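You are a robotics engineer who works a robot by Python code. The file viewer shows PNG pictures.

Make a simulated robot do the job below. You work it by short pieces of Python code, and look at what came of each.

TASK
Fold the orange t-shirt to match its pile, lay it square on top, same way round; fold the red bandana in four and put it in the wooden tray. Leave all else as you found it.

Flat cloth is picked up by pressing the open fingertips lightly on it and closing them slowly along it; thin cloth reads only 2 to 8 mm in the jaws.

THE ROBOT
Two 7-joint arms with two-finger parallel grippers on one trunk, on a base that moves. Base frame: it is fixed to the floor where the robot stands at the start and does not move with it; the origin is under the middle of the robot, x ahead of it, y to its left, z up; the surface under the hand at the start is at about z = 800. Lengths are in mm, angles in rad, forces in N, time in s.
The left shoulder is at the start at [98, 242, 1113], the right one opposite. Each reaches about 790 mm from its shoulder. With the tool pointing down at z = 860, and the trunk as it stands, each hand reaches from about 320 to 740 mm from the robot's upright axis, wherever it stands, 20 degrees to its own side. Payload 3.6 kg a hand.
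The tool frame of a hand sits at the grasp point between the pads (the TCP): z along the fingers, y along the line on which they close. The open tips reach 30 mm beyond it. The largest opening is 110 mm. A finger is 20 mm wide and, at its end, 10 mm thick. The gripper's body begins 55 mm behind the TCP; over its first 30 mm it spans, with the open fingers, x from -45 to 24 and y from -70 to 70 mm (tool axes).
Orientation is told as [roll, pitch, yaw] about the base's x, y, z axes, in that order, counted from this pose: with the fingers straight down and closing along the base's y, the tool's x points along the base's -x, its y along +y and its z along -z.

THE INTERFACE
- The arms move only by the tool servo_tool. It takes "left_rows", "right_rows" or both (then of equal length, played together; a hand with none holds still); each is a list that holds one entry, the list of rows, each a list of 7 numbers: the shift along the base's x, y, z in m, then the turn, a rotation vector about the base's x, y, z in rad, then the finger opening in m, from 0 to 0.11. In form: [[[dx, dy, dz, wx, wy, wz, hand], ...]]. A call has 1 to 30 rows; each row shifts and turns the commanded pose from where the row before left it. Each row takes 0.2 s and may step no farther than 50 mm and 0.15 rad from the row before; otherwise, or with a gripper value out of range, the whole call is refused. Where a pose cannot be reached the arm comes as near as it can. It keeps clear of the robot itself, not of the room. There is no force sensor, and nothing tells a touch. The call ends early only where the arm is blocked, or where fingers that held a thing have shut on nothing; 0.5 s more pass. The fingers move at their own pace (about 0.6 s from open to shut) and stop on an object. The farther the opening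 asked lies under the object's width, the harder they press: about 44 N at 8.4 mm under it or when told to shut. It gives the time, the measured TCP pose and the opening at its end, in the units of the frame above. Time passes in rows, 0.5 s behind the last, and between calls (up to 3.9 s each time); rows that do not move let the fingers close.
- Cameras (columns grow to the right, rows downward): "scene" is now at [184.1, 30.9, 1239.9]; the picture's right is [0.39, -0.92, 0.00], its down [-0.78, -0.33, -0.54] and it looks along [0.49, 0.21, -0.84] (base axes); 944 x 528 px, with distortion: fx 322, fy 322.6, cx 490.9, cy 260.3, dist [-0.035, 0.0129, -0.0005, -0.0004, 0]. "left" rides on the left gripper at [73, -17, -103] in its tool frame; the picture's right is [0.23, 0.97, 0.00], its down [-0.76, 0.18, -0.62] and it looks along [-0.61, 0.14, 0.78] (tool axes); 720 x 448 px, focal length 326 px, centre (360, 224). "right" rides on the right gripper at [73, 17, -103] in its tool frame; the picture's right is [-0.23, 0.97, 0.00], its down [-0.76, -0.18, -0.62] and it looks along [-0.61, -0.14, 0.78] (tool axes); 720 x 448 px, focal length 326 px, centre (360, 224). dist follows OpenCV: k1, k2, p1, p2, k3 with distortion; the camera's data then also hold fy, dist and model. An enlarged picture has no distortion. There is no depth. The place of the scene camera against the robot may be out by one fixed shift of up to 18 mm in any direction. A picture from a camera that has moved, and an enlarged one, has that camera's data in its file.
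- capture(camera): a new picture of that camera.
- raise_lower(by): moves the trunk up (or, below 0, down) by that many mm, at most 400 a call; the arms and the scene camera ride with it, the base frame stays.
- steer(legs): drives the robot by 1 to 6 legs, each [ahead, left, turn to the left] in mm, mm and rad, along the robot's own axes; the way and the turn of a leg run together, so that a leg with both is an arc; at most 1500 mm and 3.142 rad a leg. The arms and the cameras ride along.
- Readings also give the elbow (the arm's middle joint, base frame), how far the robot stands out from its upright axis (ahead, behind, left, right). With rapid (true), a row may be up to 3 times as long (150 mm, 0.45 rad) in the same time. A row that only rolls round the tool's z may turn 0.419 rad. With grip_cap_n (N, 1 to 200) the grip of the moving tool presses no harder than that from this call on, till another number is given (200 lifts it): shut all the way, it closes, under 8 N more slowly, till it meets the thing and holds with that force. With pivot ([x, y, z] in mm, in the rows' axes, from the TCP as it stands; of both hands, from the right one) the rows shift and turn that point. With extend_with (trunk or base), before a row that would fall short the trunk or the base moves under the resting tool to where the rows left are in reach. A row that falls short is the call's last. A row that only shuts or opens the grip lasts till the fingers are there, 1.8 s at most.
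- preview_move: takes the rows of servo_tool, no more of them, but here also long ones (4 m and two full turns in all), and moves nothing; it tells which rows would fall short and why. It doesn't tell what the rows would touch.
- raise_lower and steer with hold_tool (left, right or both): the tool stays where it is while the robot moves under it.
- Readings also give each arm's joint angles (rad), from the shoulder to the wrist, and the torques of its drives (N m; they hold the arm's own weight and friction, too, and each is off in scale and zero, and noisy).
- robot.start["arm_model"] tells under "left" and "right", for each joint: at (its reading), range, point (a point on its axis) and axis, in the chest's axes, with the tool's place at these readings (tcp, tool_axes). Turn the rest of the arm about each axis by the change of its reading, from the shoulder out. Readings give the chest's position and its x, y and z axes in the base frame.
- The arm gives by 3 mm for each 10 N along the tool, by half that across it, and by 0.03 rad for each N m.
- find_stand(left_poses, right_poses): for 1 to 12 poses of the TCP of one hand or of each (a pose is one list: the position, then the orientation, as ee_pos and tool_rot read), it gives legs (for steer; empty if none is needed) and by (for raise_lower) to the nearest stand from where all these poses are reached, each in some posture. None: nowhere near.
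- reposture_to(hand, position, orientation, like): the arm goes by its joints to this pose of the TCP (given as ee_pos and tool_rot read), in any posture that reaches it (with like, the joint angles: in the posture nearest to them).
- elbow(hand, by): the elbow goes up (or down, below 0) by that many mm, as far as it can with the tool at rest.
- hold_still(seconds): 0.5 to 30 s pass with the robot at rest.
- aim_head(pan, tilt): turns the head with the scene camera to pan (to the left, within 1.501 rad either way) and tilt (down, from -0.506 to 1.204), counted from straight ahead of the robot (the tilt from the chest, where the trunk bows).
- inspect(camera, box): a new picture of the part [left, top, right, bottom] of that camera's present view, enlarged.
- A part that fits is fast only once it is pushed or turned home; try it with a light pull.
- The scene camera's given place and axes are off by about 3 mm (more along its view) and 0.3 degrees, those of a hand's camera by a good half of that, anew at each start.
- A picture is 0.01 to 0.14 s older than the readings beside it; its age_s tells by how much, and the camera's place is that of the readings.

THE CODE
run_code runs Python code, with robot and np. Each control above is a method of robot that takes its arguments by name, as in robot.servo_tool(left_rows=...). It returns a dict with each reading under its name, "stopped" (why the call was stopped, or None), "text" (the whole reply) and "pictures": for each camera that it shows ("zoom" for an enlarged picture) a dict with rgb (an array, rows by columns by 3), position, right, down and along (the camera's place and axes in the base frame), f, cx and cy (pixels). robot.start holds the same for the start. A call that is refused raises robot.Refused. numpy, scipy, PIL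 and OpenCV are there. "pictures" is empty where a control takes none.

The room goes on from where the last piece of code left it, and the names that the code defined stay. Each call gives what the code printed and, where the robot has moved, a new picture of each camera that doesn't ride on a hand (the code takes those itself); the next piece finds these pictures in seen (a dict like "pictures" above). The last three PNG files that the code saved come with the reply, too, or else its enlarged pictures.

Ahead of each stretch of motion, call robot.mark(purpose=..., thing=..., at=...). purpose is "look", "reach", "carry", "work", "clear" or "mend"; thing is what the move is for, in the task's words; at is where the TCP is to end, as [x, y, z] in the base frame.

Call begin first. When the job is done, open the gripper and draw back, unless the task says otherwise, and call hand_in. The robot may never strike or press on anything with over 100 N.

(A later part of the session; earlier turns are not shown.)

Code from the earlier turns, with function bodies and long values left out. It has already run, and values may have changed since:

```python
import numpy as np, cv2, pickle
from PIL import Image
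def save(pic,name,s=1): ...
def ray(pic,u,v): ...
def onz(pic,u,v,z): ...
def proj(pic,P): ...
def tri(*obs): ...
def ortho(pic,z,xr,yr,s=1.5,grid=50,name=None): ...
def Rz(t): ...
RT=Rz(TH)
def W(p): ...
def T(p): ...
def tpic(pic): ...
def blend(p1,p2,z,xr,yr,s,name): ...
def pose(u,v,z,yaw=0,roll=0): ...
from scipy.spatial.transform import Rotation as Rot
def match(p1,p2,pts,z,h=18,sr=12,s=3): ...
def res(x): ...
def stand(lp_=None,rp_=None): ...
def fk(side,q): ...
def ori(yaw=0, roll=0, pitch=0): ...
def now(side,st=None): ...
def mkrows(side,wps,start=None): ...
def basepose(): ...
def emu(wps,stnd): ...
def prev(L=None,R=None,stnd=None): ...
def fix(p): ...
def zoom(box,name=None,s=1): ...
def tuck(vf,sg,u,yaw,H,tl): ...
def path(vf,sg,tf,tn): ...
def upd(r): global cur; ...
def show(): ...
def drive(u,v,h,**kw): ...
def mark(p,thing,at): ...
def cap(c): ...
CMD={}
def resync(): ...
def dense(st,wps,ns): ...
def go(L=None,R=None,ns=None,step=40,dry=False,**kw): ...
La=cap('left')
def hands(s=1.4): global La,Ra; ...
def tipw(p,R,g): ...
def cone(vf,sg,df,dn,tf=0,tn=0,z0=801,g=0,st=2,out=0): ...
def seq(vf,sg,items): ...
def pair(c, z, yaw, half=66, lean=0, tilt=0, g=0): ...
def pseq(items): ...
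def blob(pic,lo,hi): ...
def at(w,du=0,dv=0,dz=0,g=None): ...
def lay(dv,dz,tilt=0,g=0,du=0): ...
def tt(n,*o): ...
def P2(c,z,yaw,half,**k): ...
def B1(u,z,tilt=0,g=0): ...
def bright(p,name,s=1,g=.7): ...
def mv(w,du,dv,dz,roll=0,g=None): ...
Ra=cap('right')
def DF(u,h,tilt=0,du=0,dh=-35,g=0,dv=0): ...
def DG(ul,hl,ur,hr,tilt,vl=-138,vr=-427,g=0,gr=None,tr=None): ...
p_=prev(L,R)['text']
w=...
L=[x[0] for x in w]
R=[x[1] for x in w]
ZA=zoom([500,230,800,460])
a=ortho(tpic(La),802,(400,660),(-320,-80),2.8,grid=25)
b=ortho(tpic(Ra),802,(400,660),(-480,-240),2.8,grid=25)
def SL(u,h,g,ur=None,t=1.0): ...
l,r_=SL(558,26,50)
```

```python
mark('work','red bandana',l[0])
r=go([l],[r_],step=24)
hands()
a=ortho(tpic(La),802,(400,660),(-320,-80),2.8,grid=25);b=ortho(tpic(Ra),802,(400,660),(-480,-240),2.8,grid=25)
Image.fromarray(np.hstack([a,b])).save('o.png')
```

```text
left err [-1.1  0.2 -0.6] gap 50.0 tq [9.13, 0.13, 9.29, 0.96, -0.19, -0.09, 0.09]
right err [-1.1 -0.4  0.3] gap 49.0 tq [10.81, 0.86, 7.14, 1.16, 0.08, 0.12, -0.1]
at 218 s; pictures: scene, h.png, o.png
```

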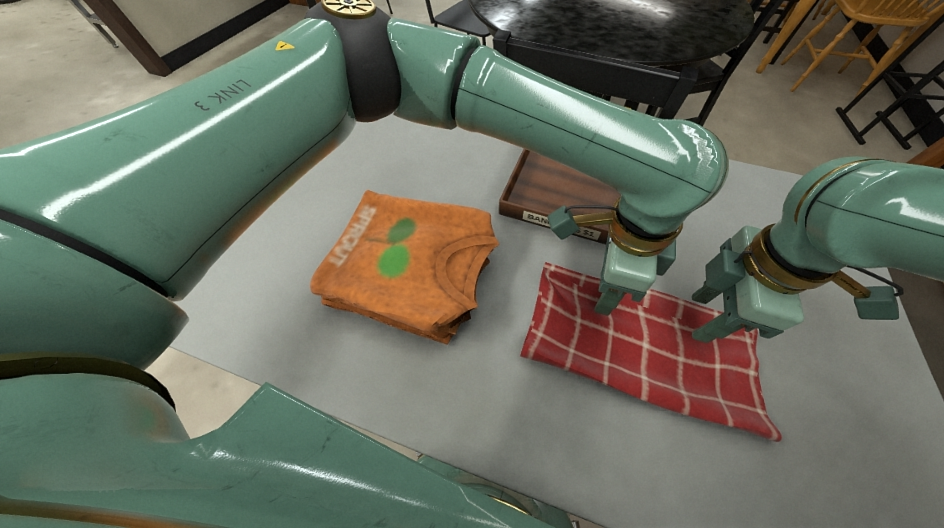

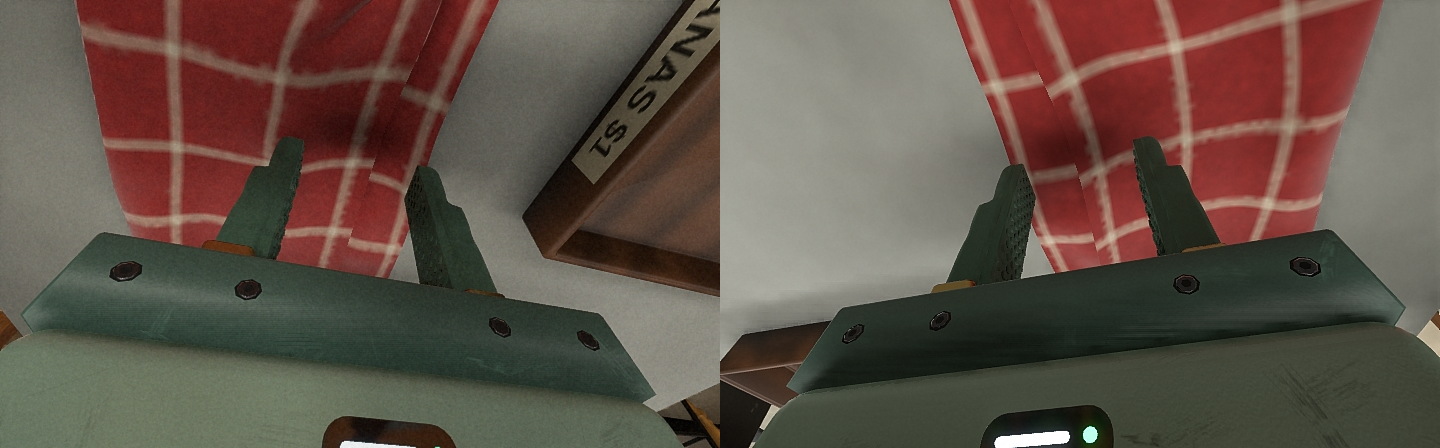

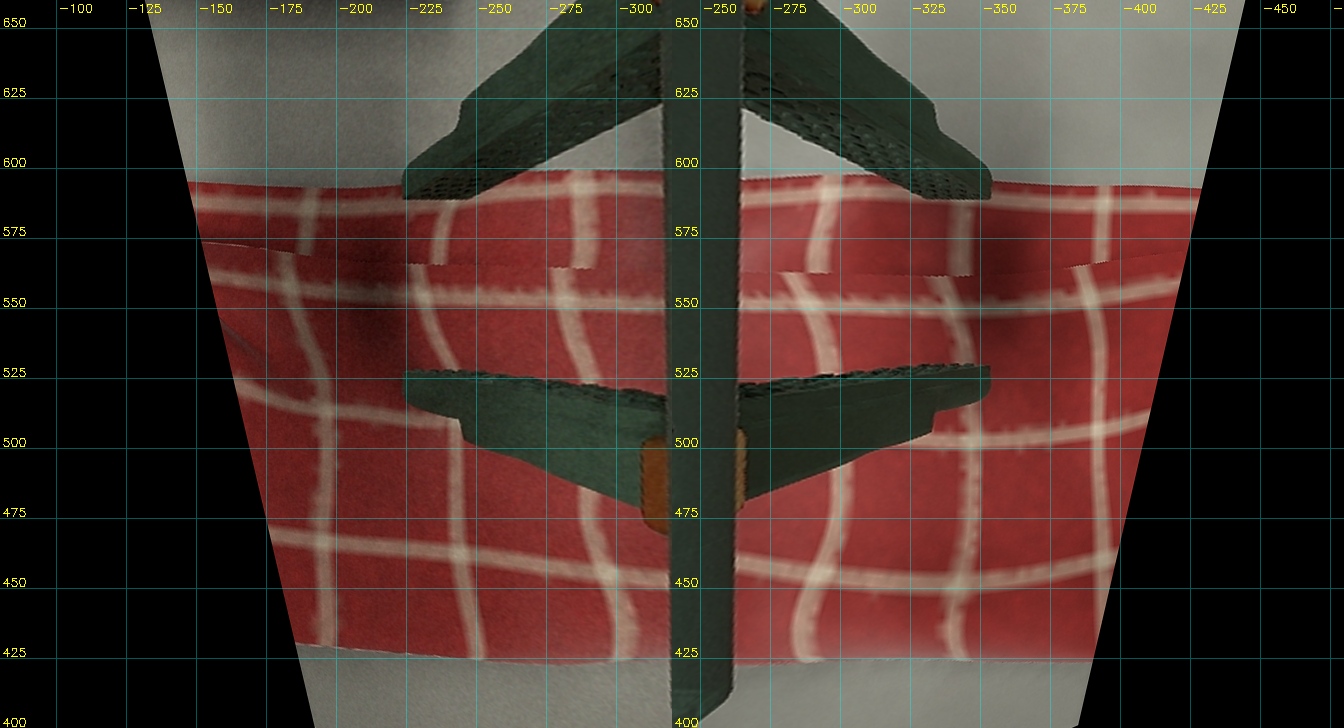

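```python
l,r_=SL(559,-3,50)
r=go([at(l,dz=12),l],[at(r_,dz=12),r_],step=[12,5])
r=go([at(l,du=7,g=36)],[at(r_,du=8,g=34)],ns=[4])
hands()
a=ortho(tpic(La),802,(400,660),(-320,-80),2.8,grid=25);b=ortho(tpic(Ra),802,(400,660),(-480,-240),2.8,grid=25)
Image.fromarray(np.hstack([a,b])).save('o.png');ZA=zoom([500,230,800,460]);bright(ZA,'z.png',1.3)
```

```text
left err [-1.1  0.2  3.7] gap 50.0 tq [7.37, -1.39, 6.02, 1.22, 0.15, 0.17, 0.07]
right err [-1.6 -0.4  4. ] gap 49.0 tq [8.41, 0.9, 4.25, 1.14, 0.23, 0.29, -0.12]
left err [-2.8  0.3  3.5] gap 36.0 tq [7.42, 0.68, 6.0, 0.27, -0.47, -0.31, 0.02]
right err [-2.2  0.   3.7] gap 33.9 tq [8.51, 0.49, 4.69, 0.45, -0.1, 0.05, -0.14]
at 221 s; pictures: scene, h.png, o.png, z.png
```

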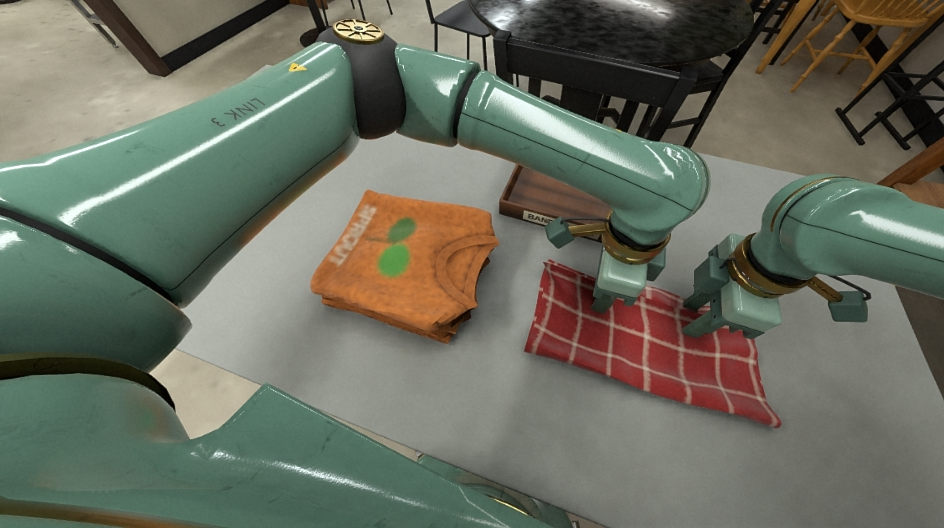

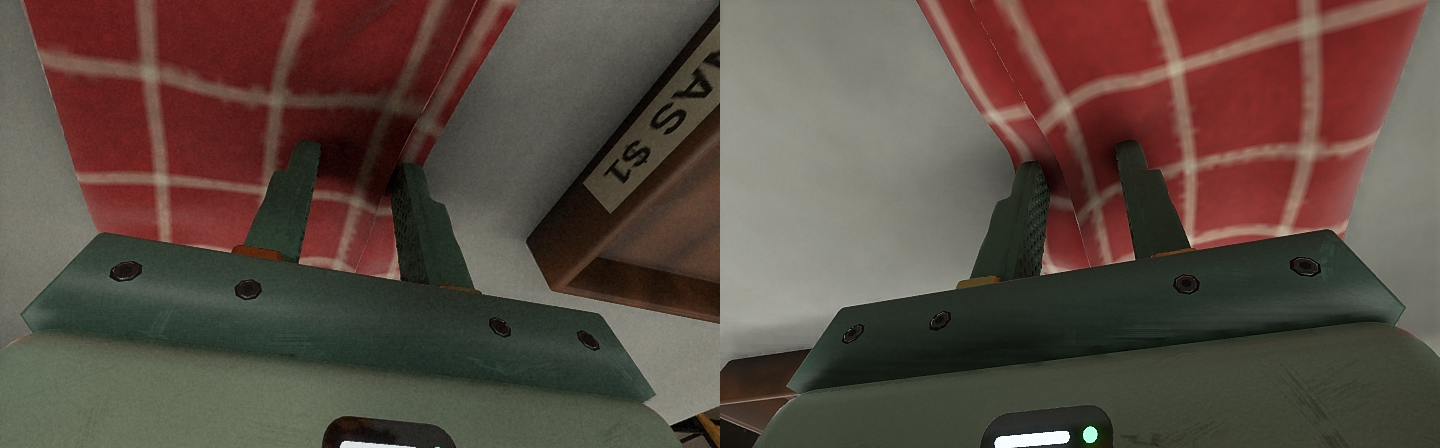

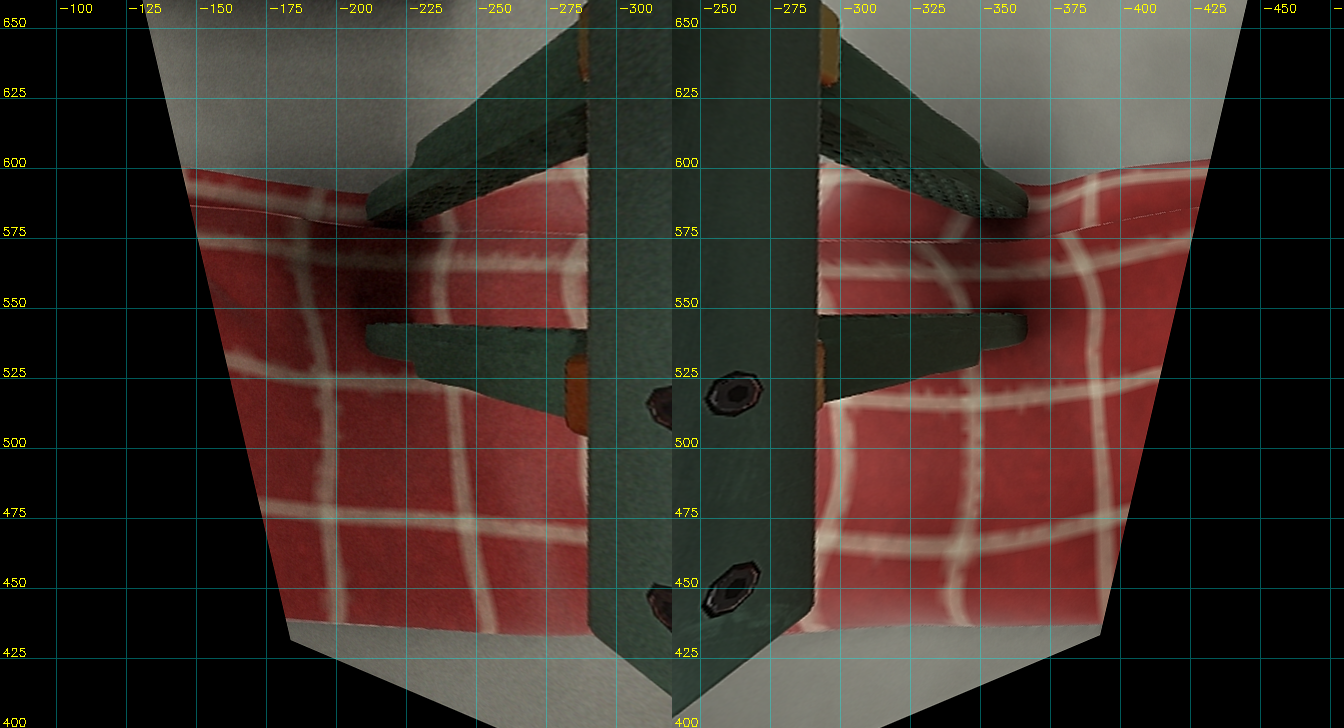

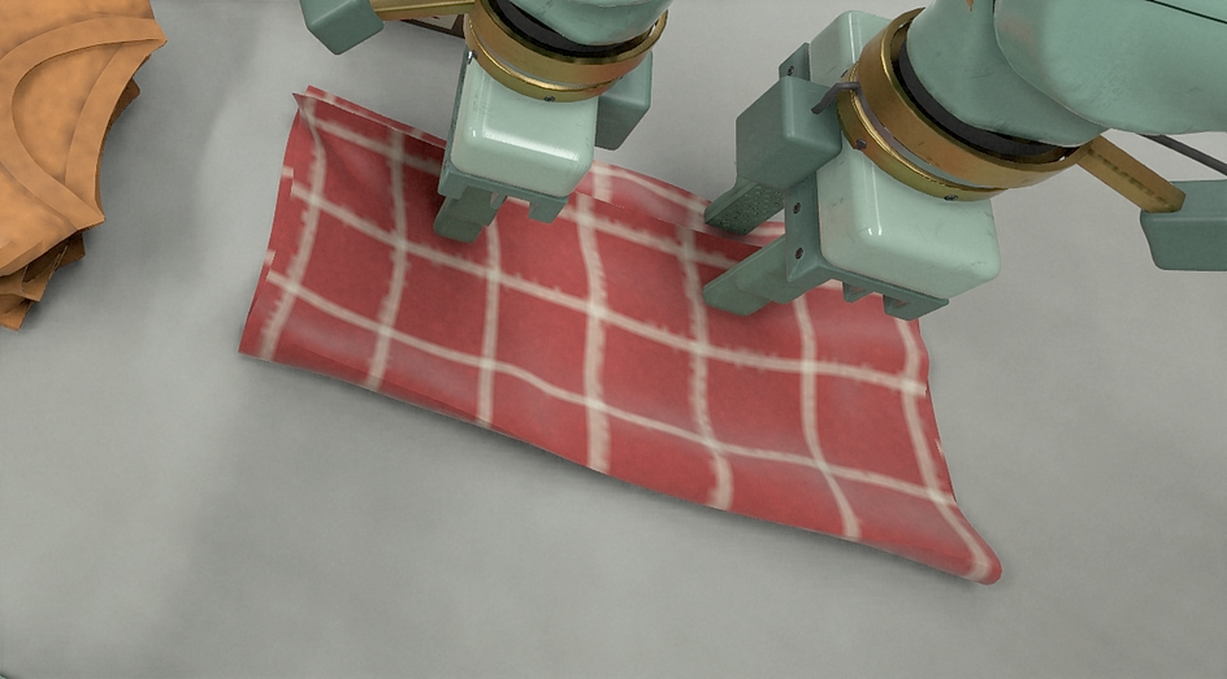

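```python
l=CMD['left'];r_=CMD['right']
L,R=pseq([P2((545,-288),862,-45,72,lean=3,g=48),P2((519,-289),850,-90,68,lean=3,g=58)])
L=[at(l,dz=28)]+L;R=[at(r_,dz=28)]+R
go(L,R,dry=True)
mark('reach','red bandana',L[-1][0])
r=go(L,R,step=[10,22,22]);show()
hands()
a=ortho(tpic(La),802,(400,640),(-470,-110),2,grid=25);b=ortho(tpic(Ra),802,(400,640),(-470,-110),2,grid=25)
Image.fromarray(np.hstack([a,b])).save('o.png')
```

```text
13 every row is in reach
left err [-1.3  0.6 -0.3] gap 59.1 tq [9.45, -1.05, 8.15, 1.71, -0.2, -0.08, 0.09]
right err [-1.8 -0.3  0.4] gap 59.1 tq [8.72, 0.86, 5.67, 0.45, 0.11, -0.02, -0.13]
left [ 587.3 -288.4  879.7] [ 1.798e+02 -1.000e-01  3.000e+00] gap 59.1 q [1.607, -0.089, -1.482, 1.295, 2.079, -1.993, -1.04]
right [ 447.6 -289.3  880.4] [-0.1 -0.2 -3.1] gap 59.1 q [2.03, 0.508, -1.979, 2.407, 1.868, -1.47, 2.241]
base [ 116.  -160.4   -4.1] t 224.4
at 224 s; pictures: scene, h.png, o.png
```

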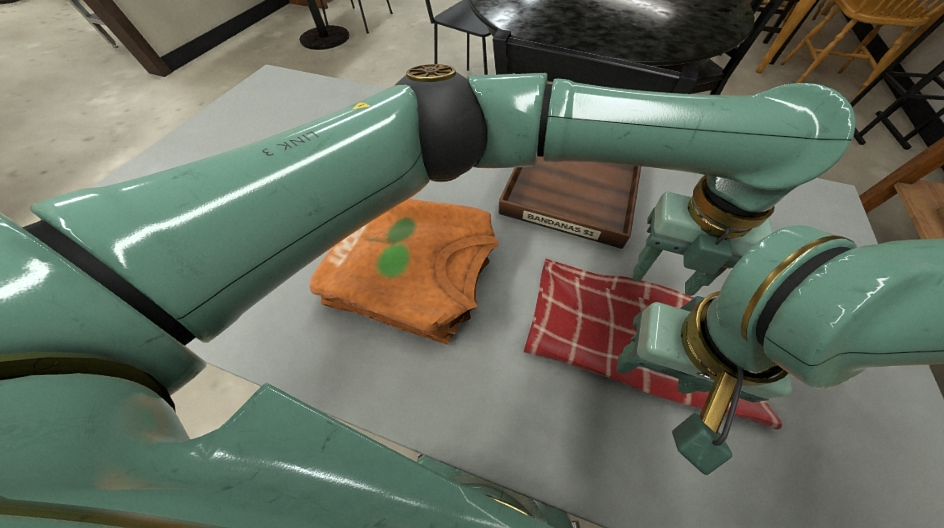

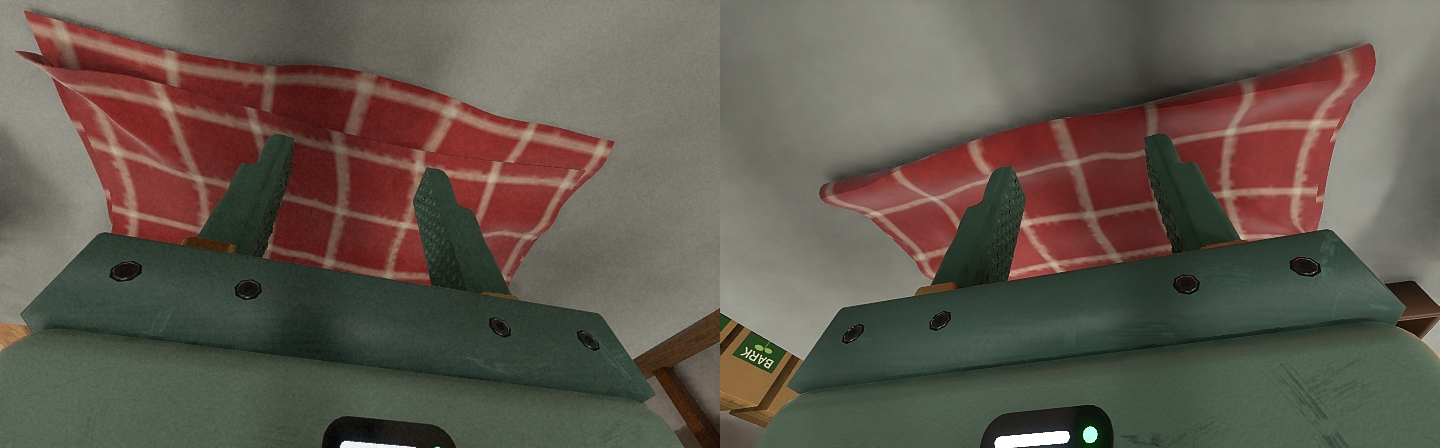

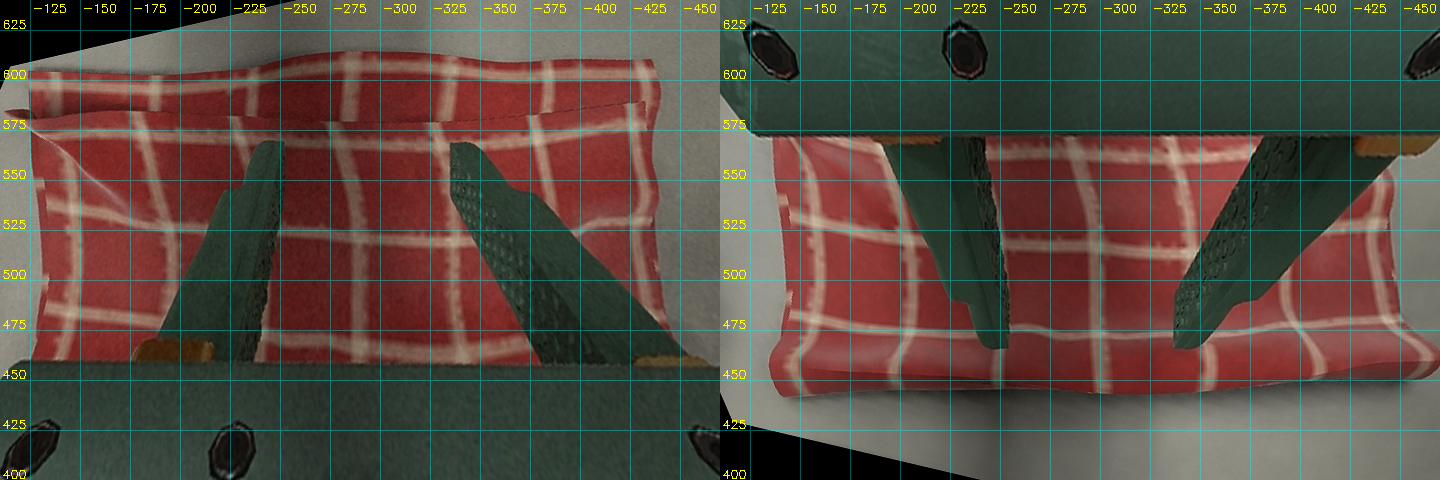

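```python
o=pair((0,0),0,-90,lean=3)
l=tipw((600.5,-283,797.7),o[0][1],56);r_=tipw((457,-296,796.8),o[1][1],56)
mark('reach','red bandana',l[0])
r=go([at(l,dz=22),l],[at(r_,dz=22),r_],step=[16,5])
eL=now('left')[0][2]-l[0][2];eR=now('right')[0][2]-r_[0][2]
if 2<eL<8 and 2<eR<8:
    mark('work','red bandana',l[0])
    r=go([at(l,g=0)]*2,[at(r_,g=0)]*2,ns=[12,2])
hands()
bright(robot.inspect(camera='left',box=[240,80,480,230])['pictures']['zoom'],'zl.png',1.4)
bright(robot.inspect(camera='right',box=[240,70,480,220])['pictures']['zoom'],'zr.png',1.4)
```

```text
left err [-1.5  0.8  3.7] gap 55.6 tq [6.97, -1.47, 4.41, 1.27, 0.15, -0.27, 0.06]
right err [-1.7  0.   4.2] gap 56.3 tq [7.09, -0.24, 2.77, 1.28, 0.49, 0.25, -0.13]
left err [-1.5  0.2  3.6] gap 4.2 tq [7.15, -1.16, 4.82, 1.15, -0.42, -0.13, 0.04]
right err [-2.1  0.1  4.2] gap 2.8 tq [7.35, 0.35, 2.6, 1.44, 0.53, 0.05, -0.11]
at 234 s; pictures: scene, h.png, zl.png, zr.png
```

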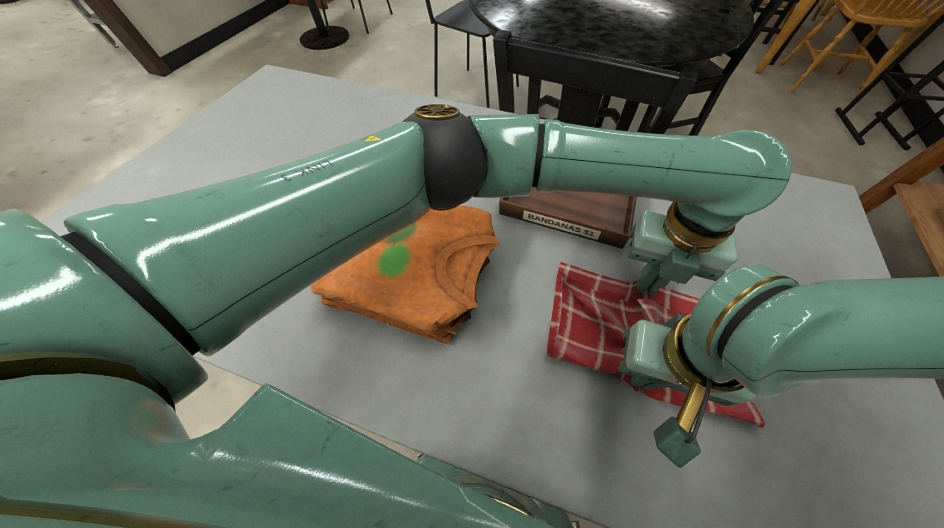

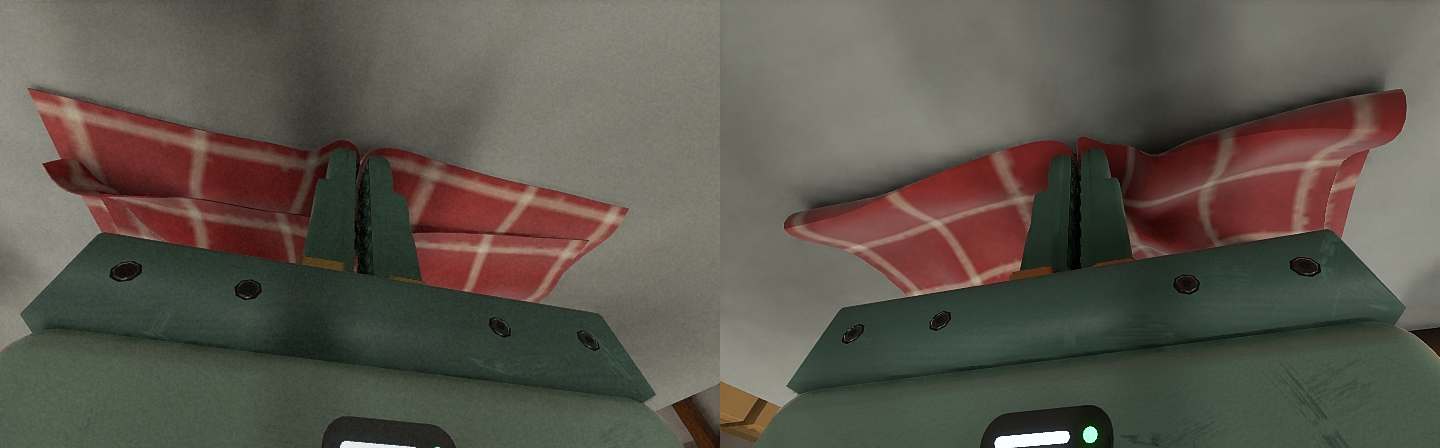

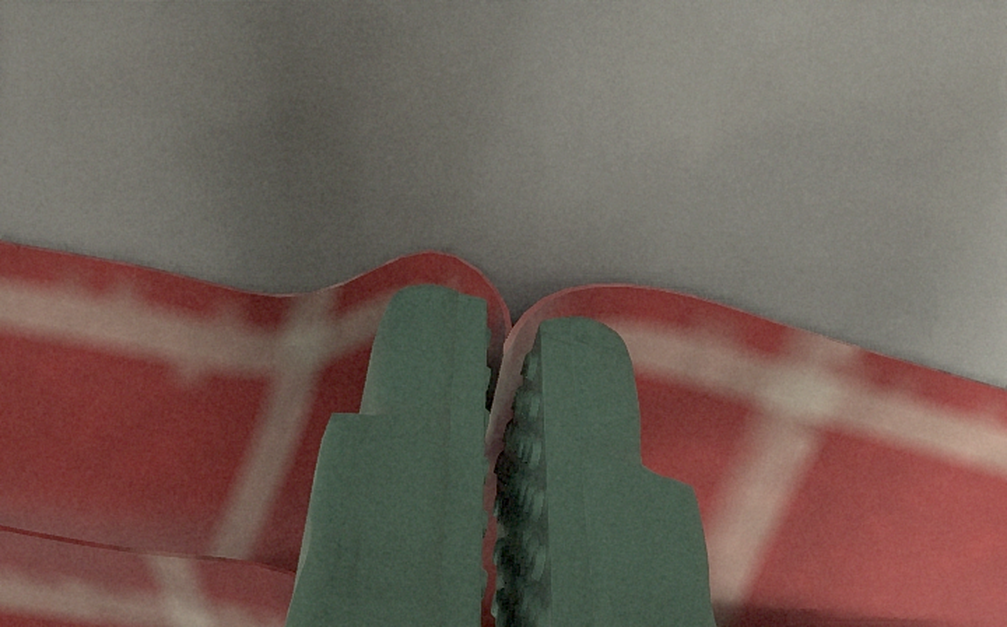

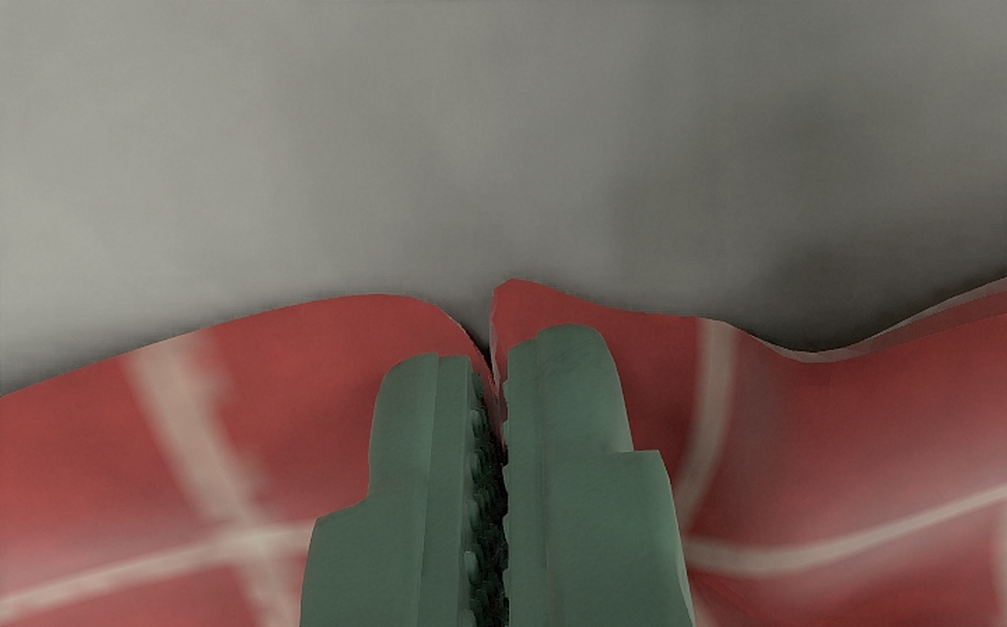

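```python
l=CMD['left'];r_=CMD['right']
mark('work','red bandana',at(l,dz=180)[0])
r=go([at(l,dz=22),at(l,dz=125),at(l,dz=182)],[at(r_,dz=22),at(r_,dz=125),at(r_,dz=182)],step=[9,17,12])
hands();ZA=zoom([560,130,900,450]);bright(ZA,'z.png',1.2);bright(robot.inspect(camera='left',box=[230,0,490,260])['pictures']['zoom'],'zl.png',1.5)
```

```text
left err [-1.4  0.8 -0.2] gap 1.8 tq [9.64, 1.07, 8.13, 0.64, -0.04, -0.16, 0.03]
right err [-1.2  0.   0.3] gap 1.8 tq [7.98, -0.71, 5.38, -1.45, 0.04, -0.02, -0.13]
at 239 s; pictures: scene, h.png, z.png, zl.png
```

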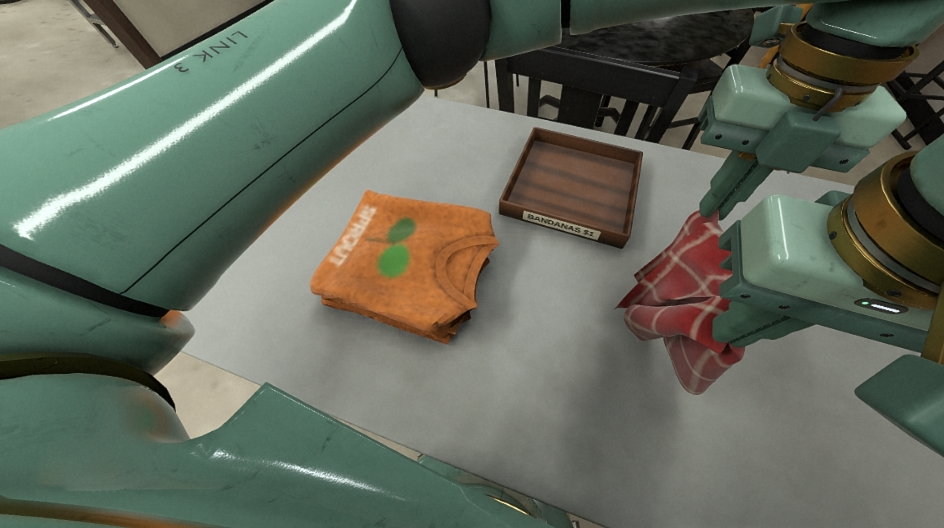

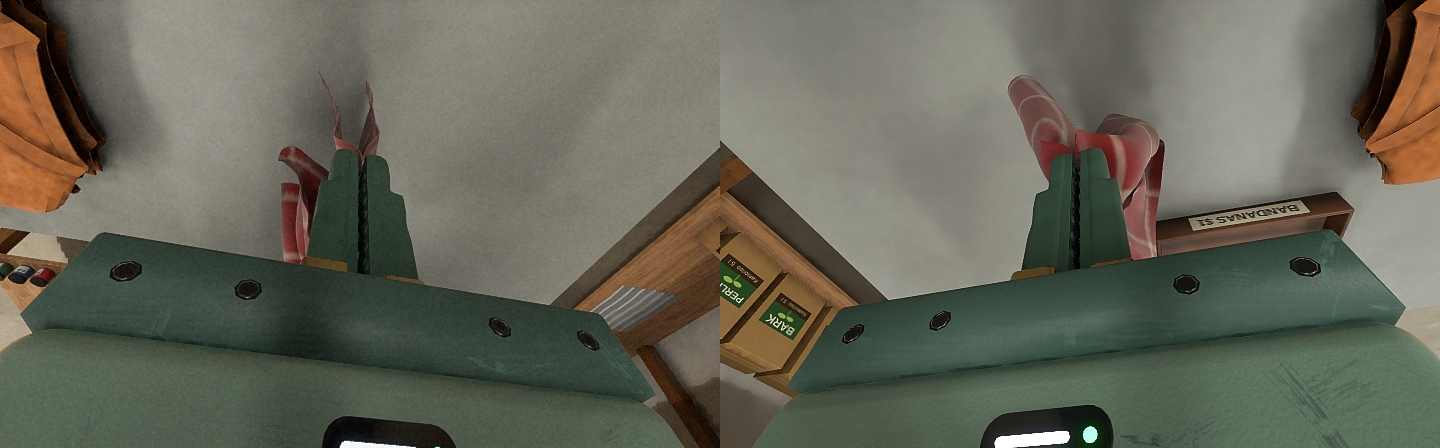

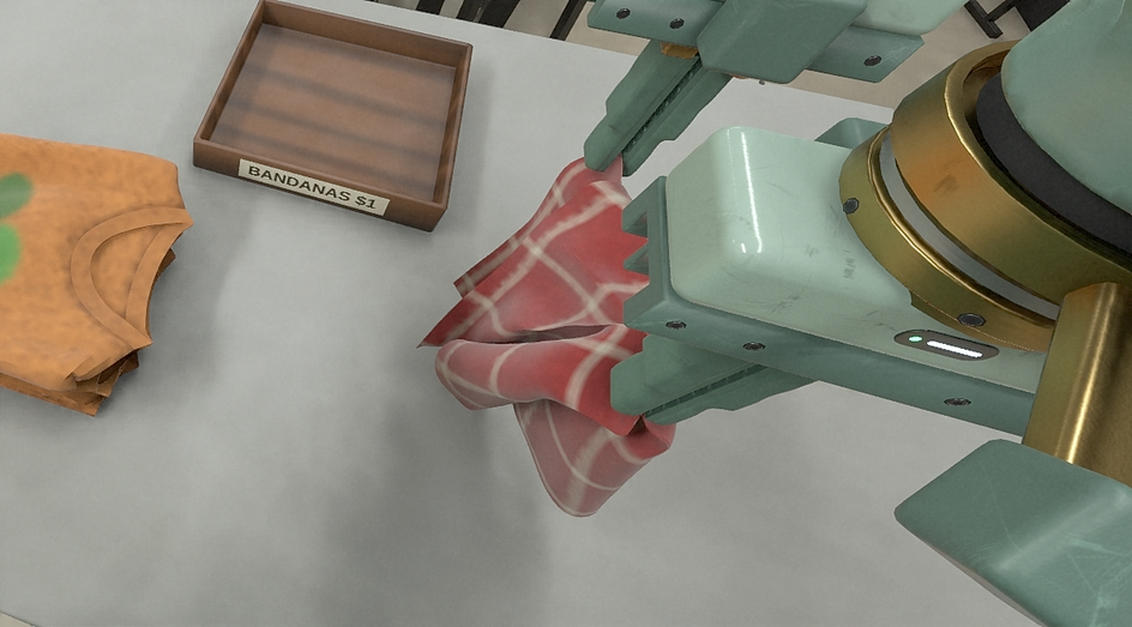

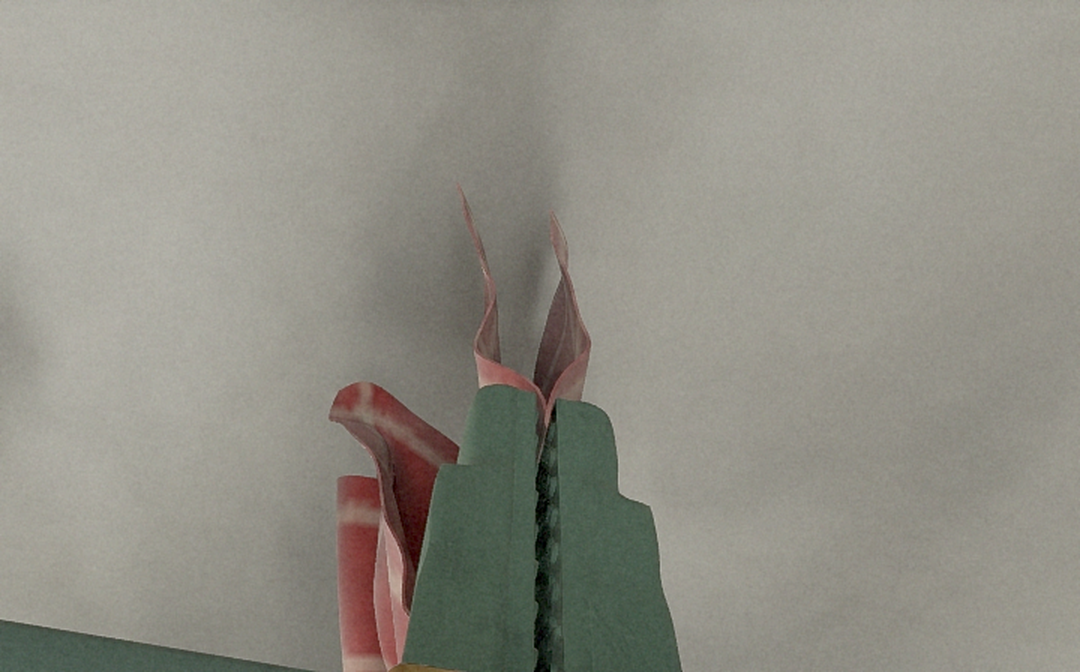

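```python
ZB=zoom([600,190,780,410]);bright(ZB,'z.png',1.5)
ZRr=robot.inspect(camera='right',box=[270,50,490,270])['pictures']['zoom'];bright(ZRr,'zr.png',1.6)
ZLz=robot.inspect(camera='left',box=[230,0,490,260])['pictures']['zoom']
print(ZB['rgb'].shape,ZRr['rgb'].shape)
tt('C',(ZA,454/1.2,283/1.2),(ZLz,458/1.5,183/1.5));tt('D',(ZA,417/1.2,347/1.2),(ZLz,331/1.5,415/1.5));tt('foldR',(ZA,582/1.2,516/1.2),(Ra,297,76))
tt('foldL',(ZA,470/1.2,408/1.2),(Ra,388,115));show()
```

```text
(523, 944, 3) (448, 720, 3)
C [ 592. -259.  830.] [4.0, 4.0]
D [ 516. -231.  857.] [5.3, 5.3]
foldR [ 442. -341.  852.] [1.3, 1.3]
foldL [ 493. -279.  838.] [1.1, 1.1]
left [ 600.7 -282.2 1009.5] [1.799e+02 1.000e-01 2.900e+00] gap 1.8 q [1.888, -0.094, -1.415, 1.225, 2.431, -2.182, -0.967]
right [ 454.3 -296.  1009.1] [ 0.1 -0.2 -2.8] gap 1.8 q [2.363, 0.595, -1.801, 2.356, 2.405, -1.585, 2.063]
base [ 116.  -160.4   -4.1] t 237.8
at 239 s; pictures: z.png, zr.png
```

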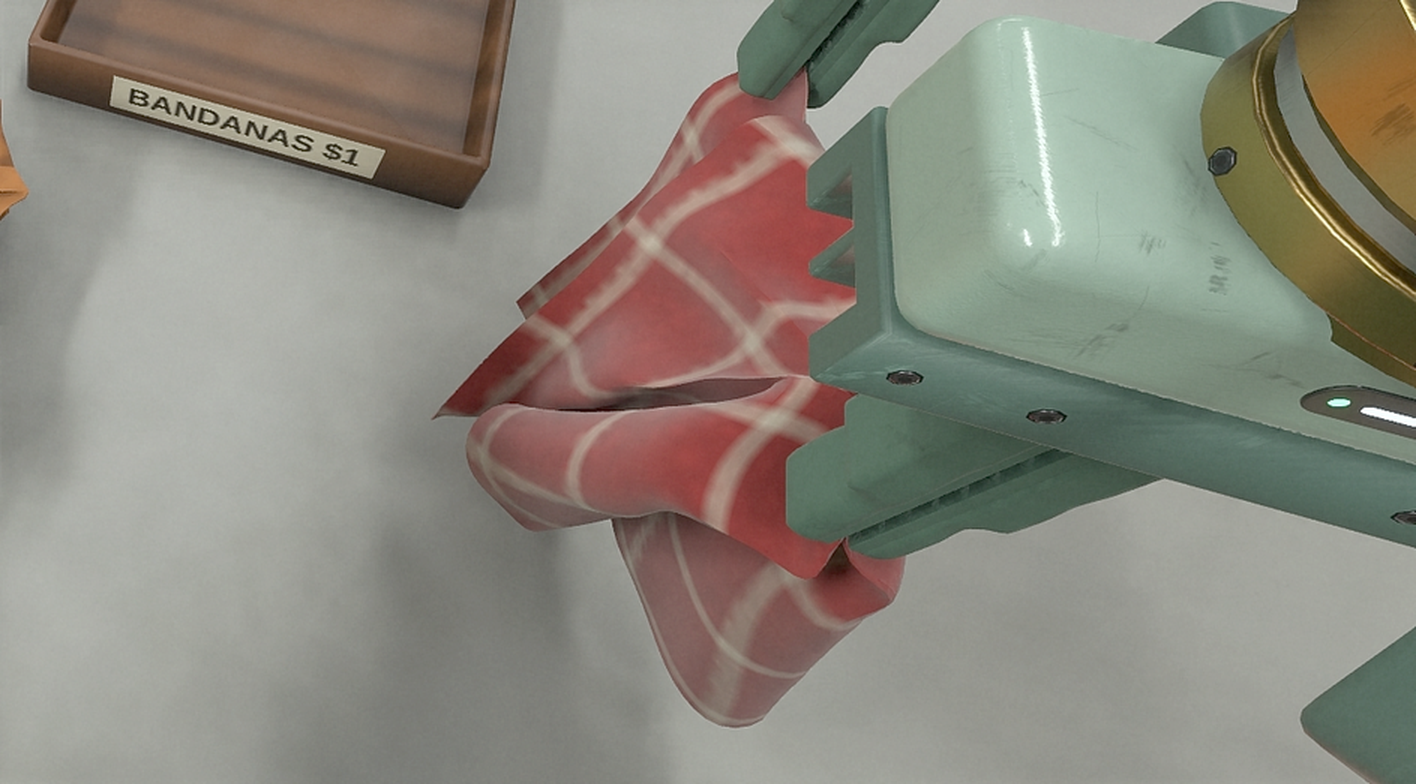

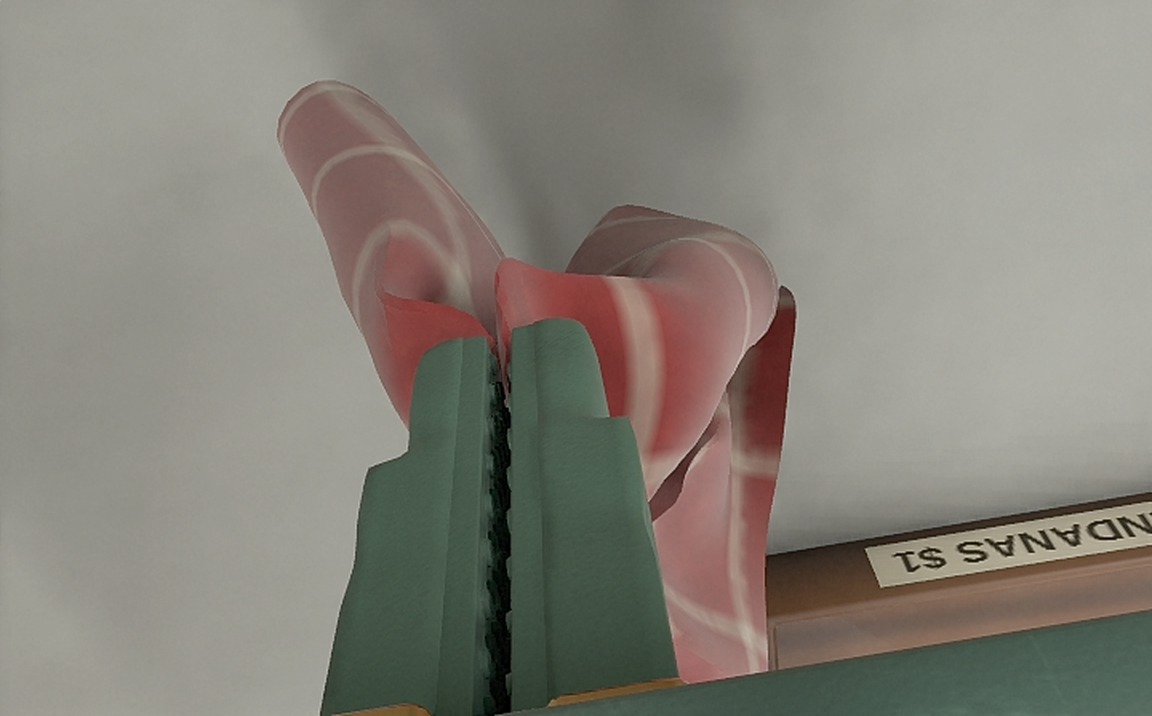

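```python
def TR(u,z,tilt=0,g=0,dv=0,sp=0):
    o=pair((0,0),0,-1,lean=3,tilt=tilt)
    return tipw((u+3,-64+dv+sp,z),o[0][1],g),tipw((u,-213+dv-sp,z),o[1][1],g)
def two(w): return [x[0] for x in w],[x[1] for x in w]
LAY=[TR(600,985),TR(640,962),TR(690,945),TR(750,905,3),TR(800,852,6),TR(826,818,8),TR(832,818,8,22),TR(838,850,10,24)]
L,R=two(LAY)
def bp(w): return [float(x) for x in W(w[0])]+[float(x) for x in Rot.from_matrix(RT@w[1]).as_euler('xyz')]
print(stand([bp(L[i]) for i in(1,3,5,7)],[bp(R[i]) for i in(1,3,5,7)]))
l=CMD['left'];r_=CMD['right']
for stnd in [(116,-160,-4),(140,-141,0),(150,-141,0),(160,-141,0),(170,-141,0)]:
    mid=emu([tipw((590,-170,985),ori(-135),0)],stnd)
    print(stnd,prev(L,R,stnd)['text'][:260])
```

```text
(array([ 116., -160.]), -4, -200.0)
(116, -160, -4) right hand would fall short: row 5, 6, 7, 8 (row 5: the arm is stretched; short by 8.0 mm and 0.0 rad; the last pose is in reach with the trunk moved by -150.0 mm; with extend_with the robot looks for a place from which the rows are in reach)
(140, -141, 0) every row is in reach
(150, -141, 0) every row is in reach
(160, -141, 0) every row is in reach
(170, -141, 0) every row is in reach
at 239 s; pictures: scene
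```

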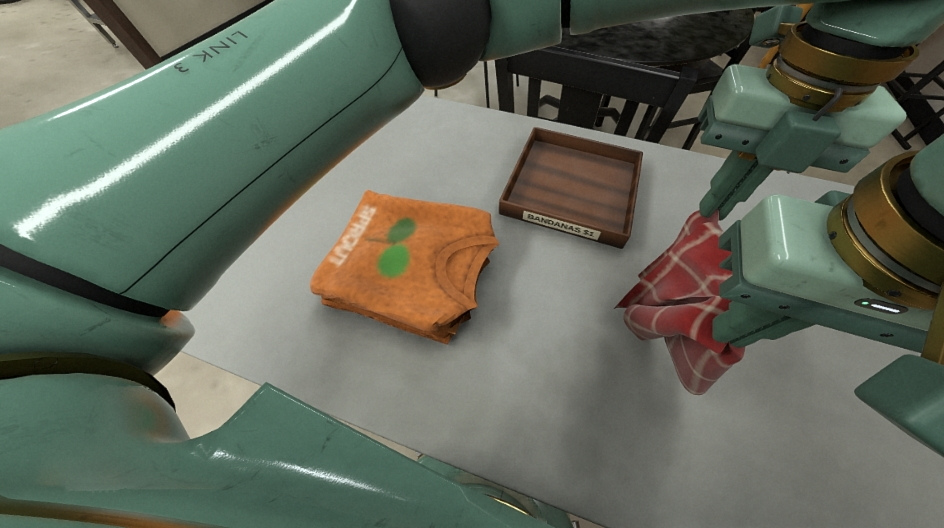

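```python
mark('carry','red bandana',(826,-64,848))
r=drive(148,-141,0);resync();show()
l=CMD['left'];r_=CMD['right']
def lerp_pair(a0,a1,t,ang):
    # turn the pair about its middle on the way from a0 to a1
    c0=(a0[0][0]+a0[1][0])/2;c1=(a1[0][0]+a1[1][0])/2;h0=(a0[0][0]-a0[1][0])/2;h1=(a1[0][0]-a1[1][0])/2
    t0=np.arctan2(h0[1],h0[0]);t1=np.arctan2(h1[1],h1[0]);rad=np.linalg.norm(h0)*(1-t)+np.linalg.norm(h1)*t
    th=t0+(t1-t0)*t;h=np.array([rad*np.cos(th),rad*np.sin(th),0]);c=c0+(c1-c0)*t;o=[]
    for k,sg in((0,1),(1,-1)):
        rv=Rot.from_matrix(a1[k][1]@a0[k][1].T).as_rotvec();o.append((c+sg*h,Rot.from_rotvec(rv*t).as_matrix()@a0[k][1],0))
    return o
a1=TR(610,1005,dv=-28)
L,R=two([lerp_pair((l,r_),a1,t,0) for t in np.linspace(0,1,8)[1:]])
go(L,R,dry=True)
r=go(L,R,step=25);show()
hands();ZA=zoom([480,40,860,360]);bright(ZA,'z.png',1.3)
```

```text
left [ 639.6 -228.8 1009.4] [-176.1   -0.2    3.1] gap 1.8 q [1.887, -0.094, -1.415, 1.222, 2.433, -2.182, -0.969]
right [ 493.9 -253.2 1009.3] [ 4.  -0.  -2.9] gap 1.8 q [2.365, 0.595, -1.803, 2.356, 2.407, -1.585, 2.063]
base [ 1.479e+02 -1.462e+02  1.000e-01] t 240.8
14 every row is in reach
left err [ 0.3  0.3 -0.9] gap 1.8 tq [9.15, 0.31, 8.3, -1.34, -0.17, -0.26, 0.08]
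right err [ 0.3  0.1 -0.5] gap 1.8 tq [11.52, 1.04, 6.94, -0.31, 0.06, 0.05, -0.11]
left [ 613.4  -90.1 1034.1] [-91.2  -3.1   0.2] gap 1.8 q [2.19, 0.407, -1.707, 1.787, 2.503, -1.772, 0.305]
right [ 610.3 -242.5 1034.5] [89.1  3.   0.1] gap 1.8 q [2.0, 0.552, -1.47, 1.88, 2.506, -2.044, 0.485]
base [ 1.480e+02 -1.462e+02  1.000e-01] t 244.4
at 245 s; pictures: scene, h.png, z.png
```

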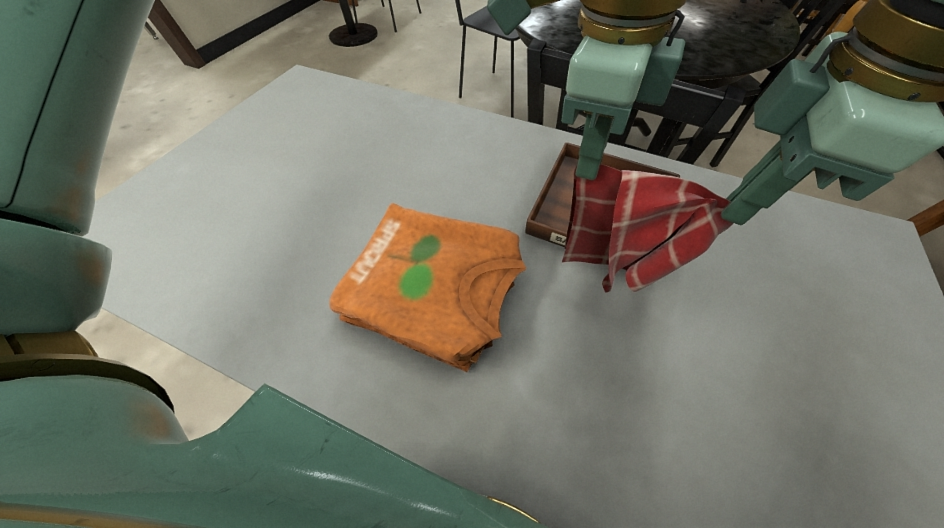

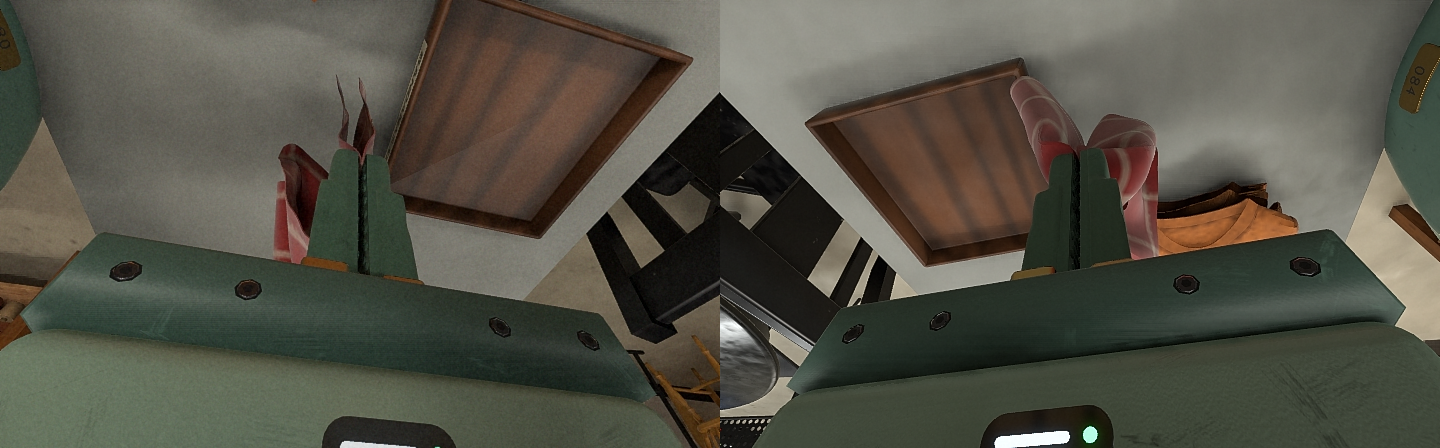

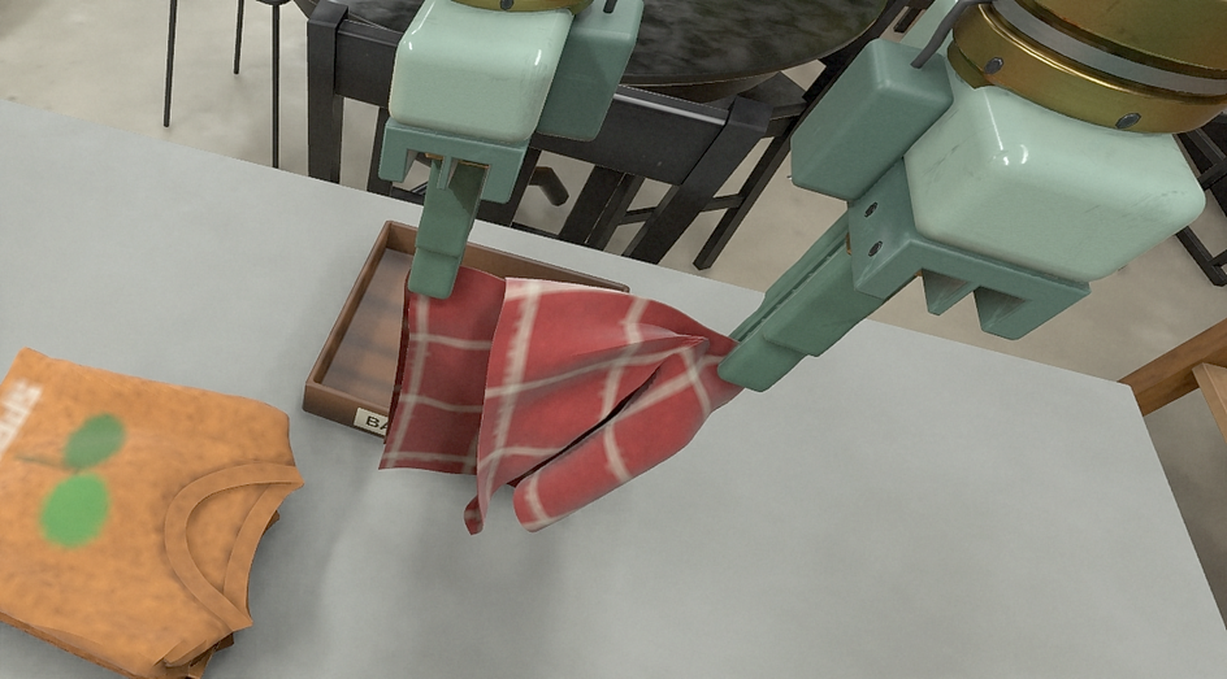

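```python
ZB=zoom([540,140,760,310]);bright(ZB,'z.png',1.4)
def onu(pic,x,y,u):
    o,d_=ray(pic,x,y);o=T(o);d_=T(d_);return (o+d_*(u-o[0])/d_[0]).round()
for n,(x,y,u) in dict(innerTop=(410,270,610),outerTop=(506,278,606),C=(379,468,600),rtip=(720,375,603)).items(): print(n,onu(ZA,x/1.3,y/1.3,u))
tt('C',(ZA,379/1.3,468/1.3),(La,337,75));tt('D',(ZA,472/1.3,533/1.3),(La,279,158));tt('foldL',(ZA,535/1.3,530/1.3),(La,277,183))
bright(robot.inspect(camera='left',box=[250,50,450,270])['pictures']['zoom'],'zl.png',1.6)
bright(robot.inspect(camera='right',box=[270,50,490,270])['pictures']['zoom'],'zr.png',1.6)
```

```text
innerTop [ 610.  -89. 1005.]
outerTop [ 606. -133. 1019.]
C [ 600. -107.  847.]
rtip [ 603. -236. 1000.]
C [ 595. -104.  851.] [3.0, 3.0]
D [ 555. -171.  880.] [1.1, 1.1]
foldL [ 559. -196.  892.] [5.0, 5.0]
at 245 s; pictures: z.png, zl.png, zr.png
```

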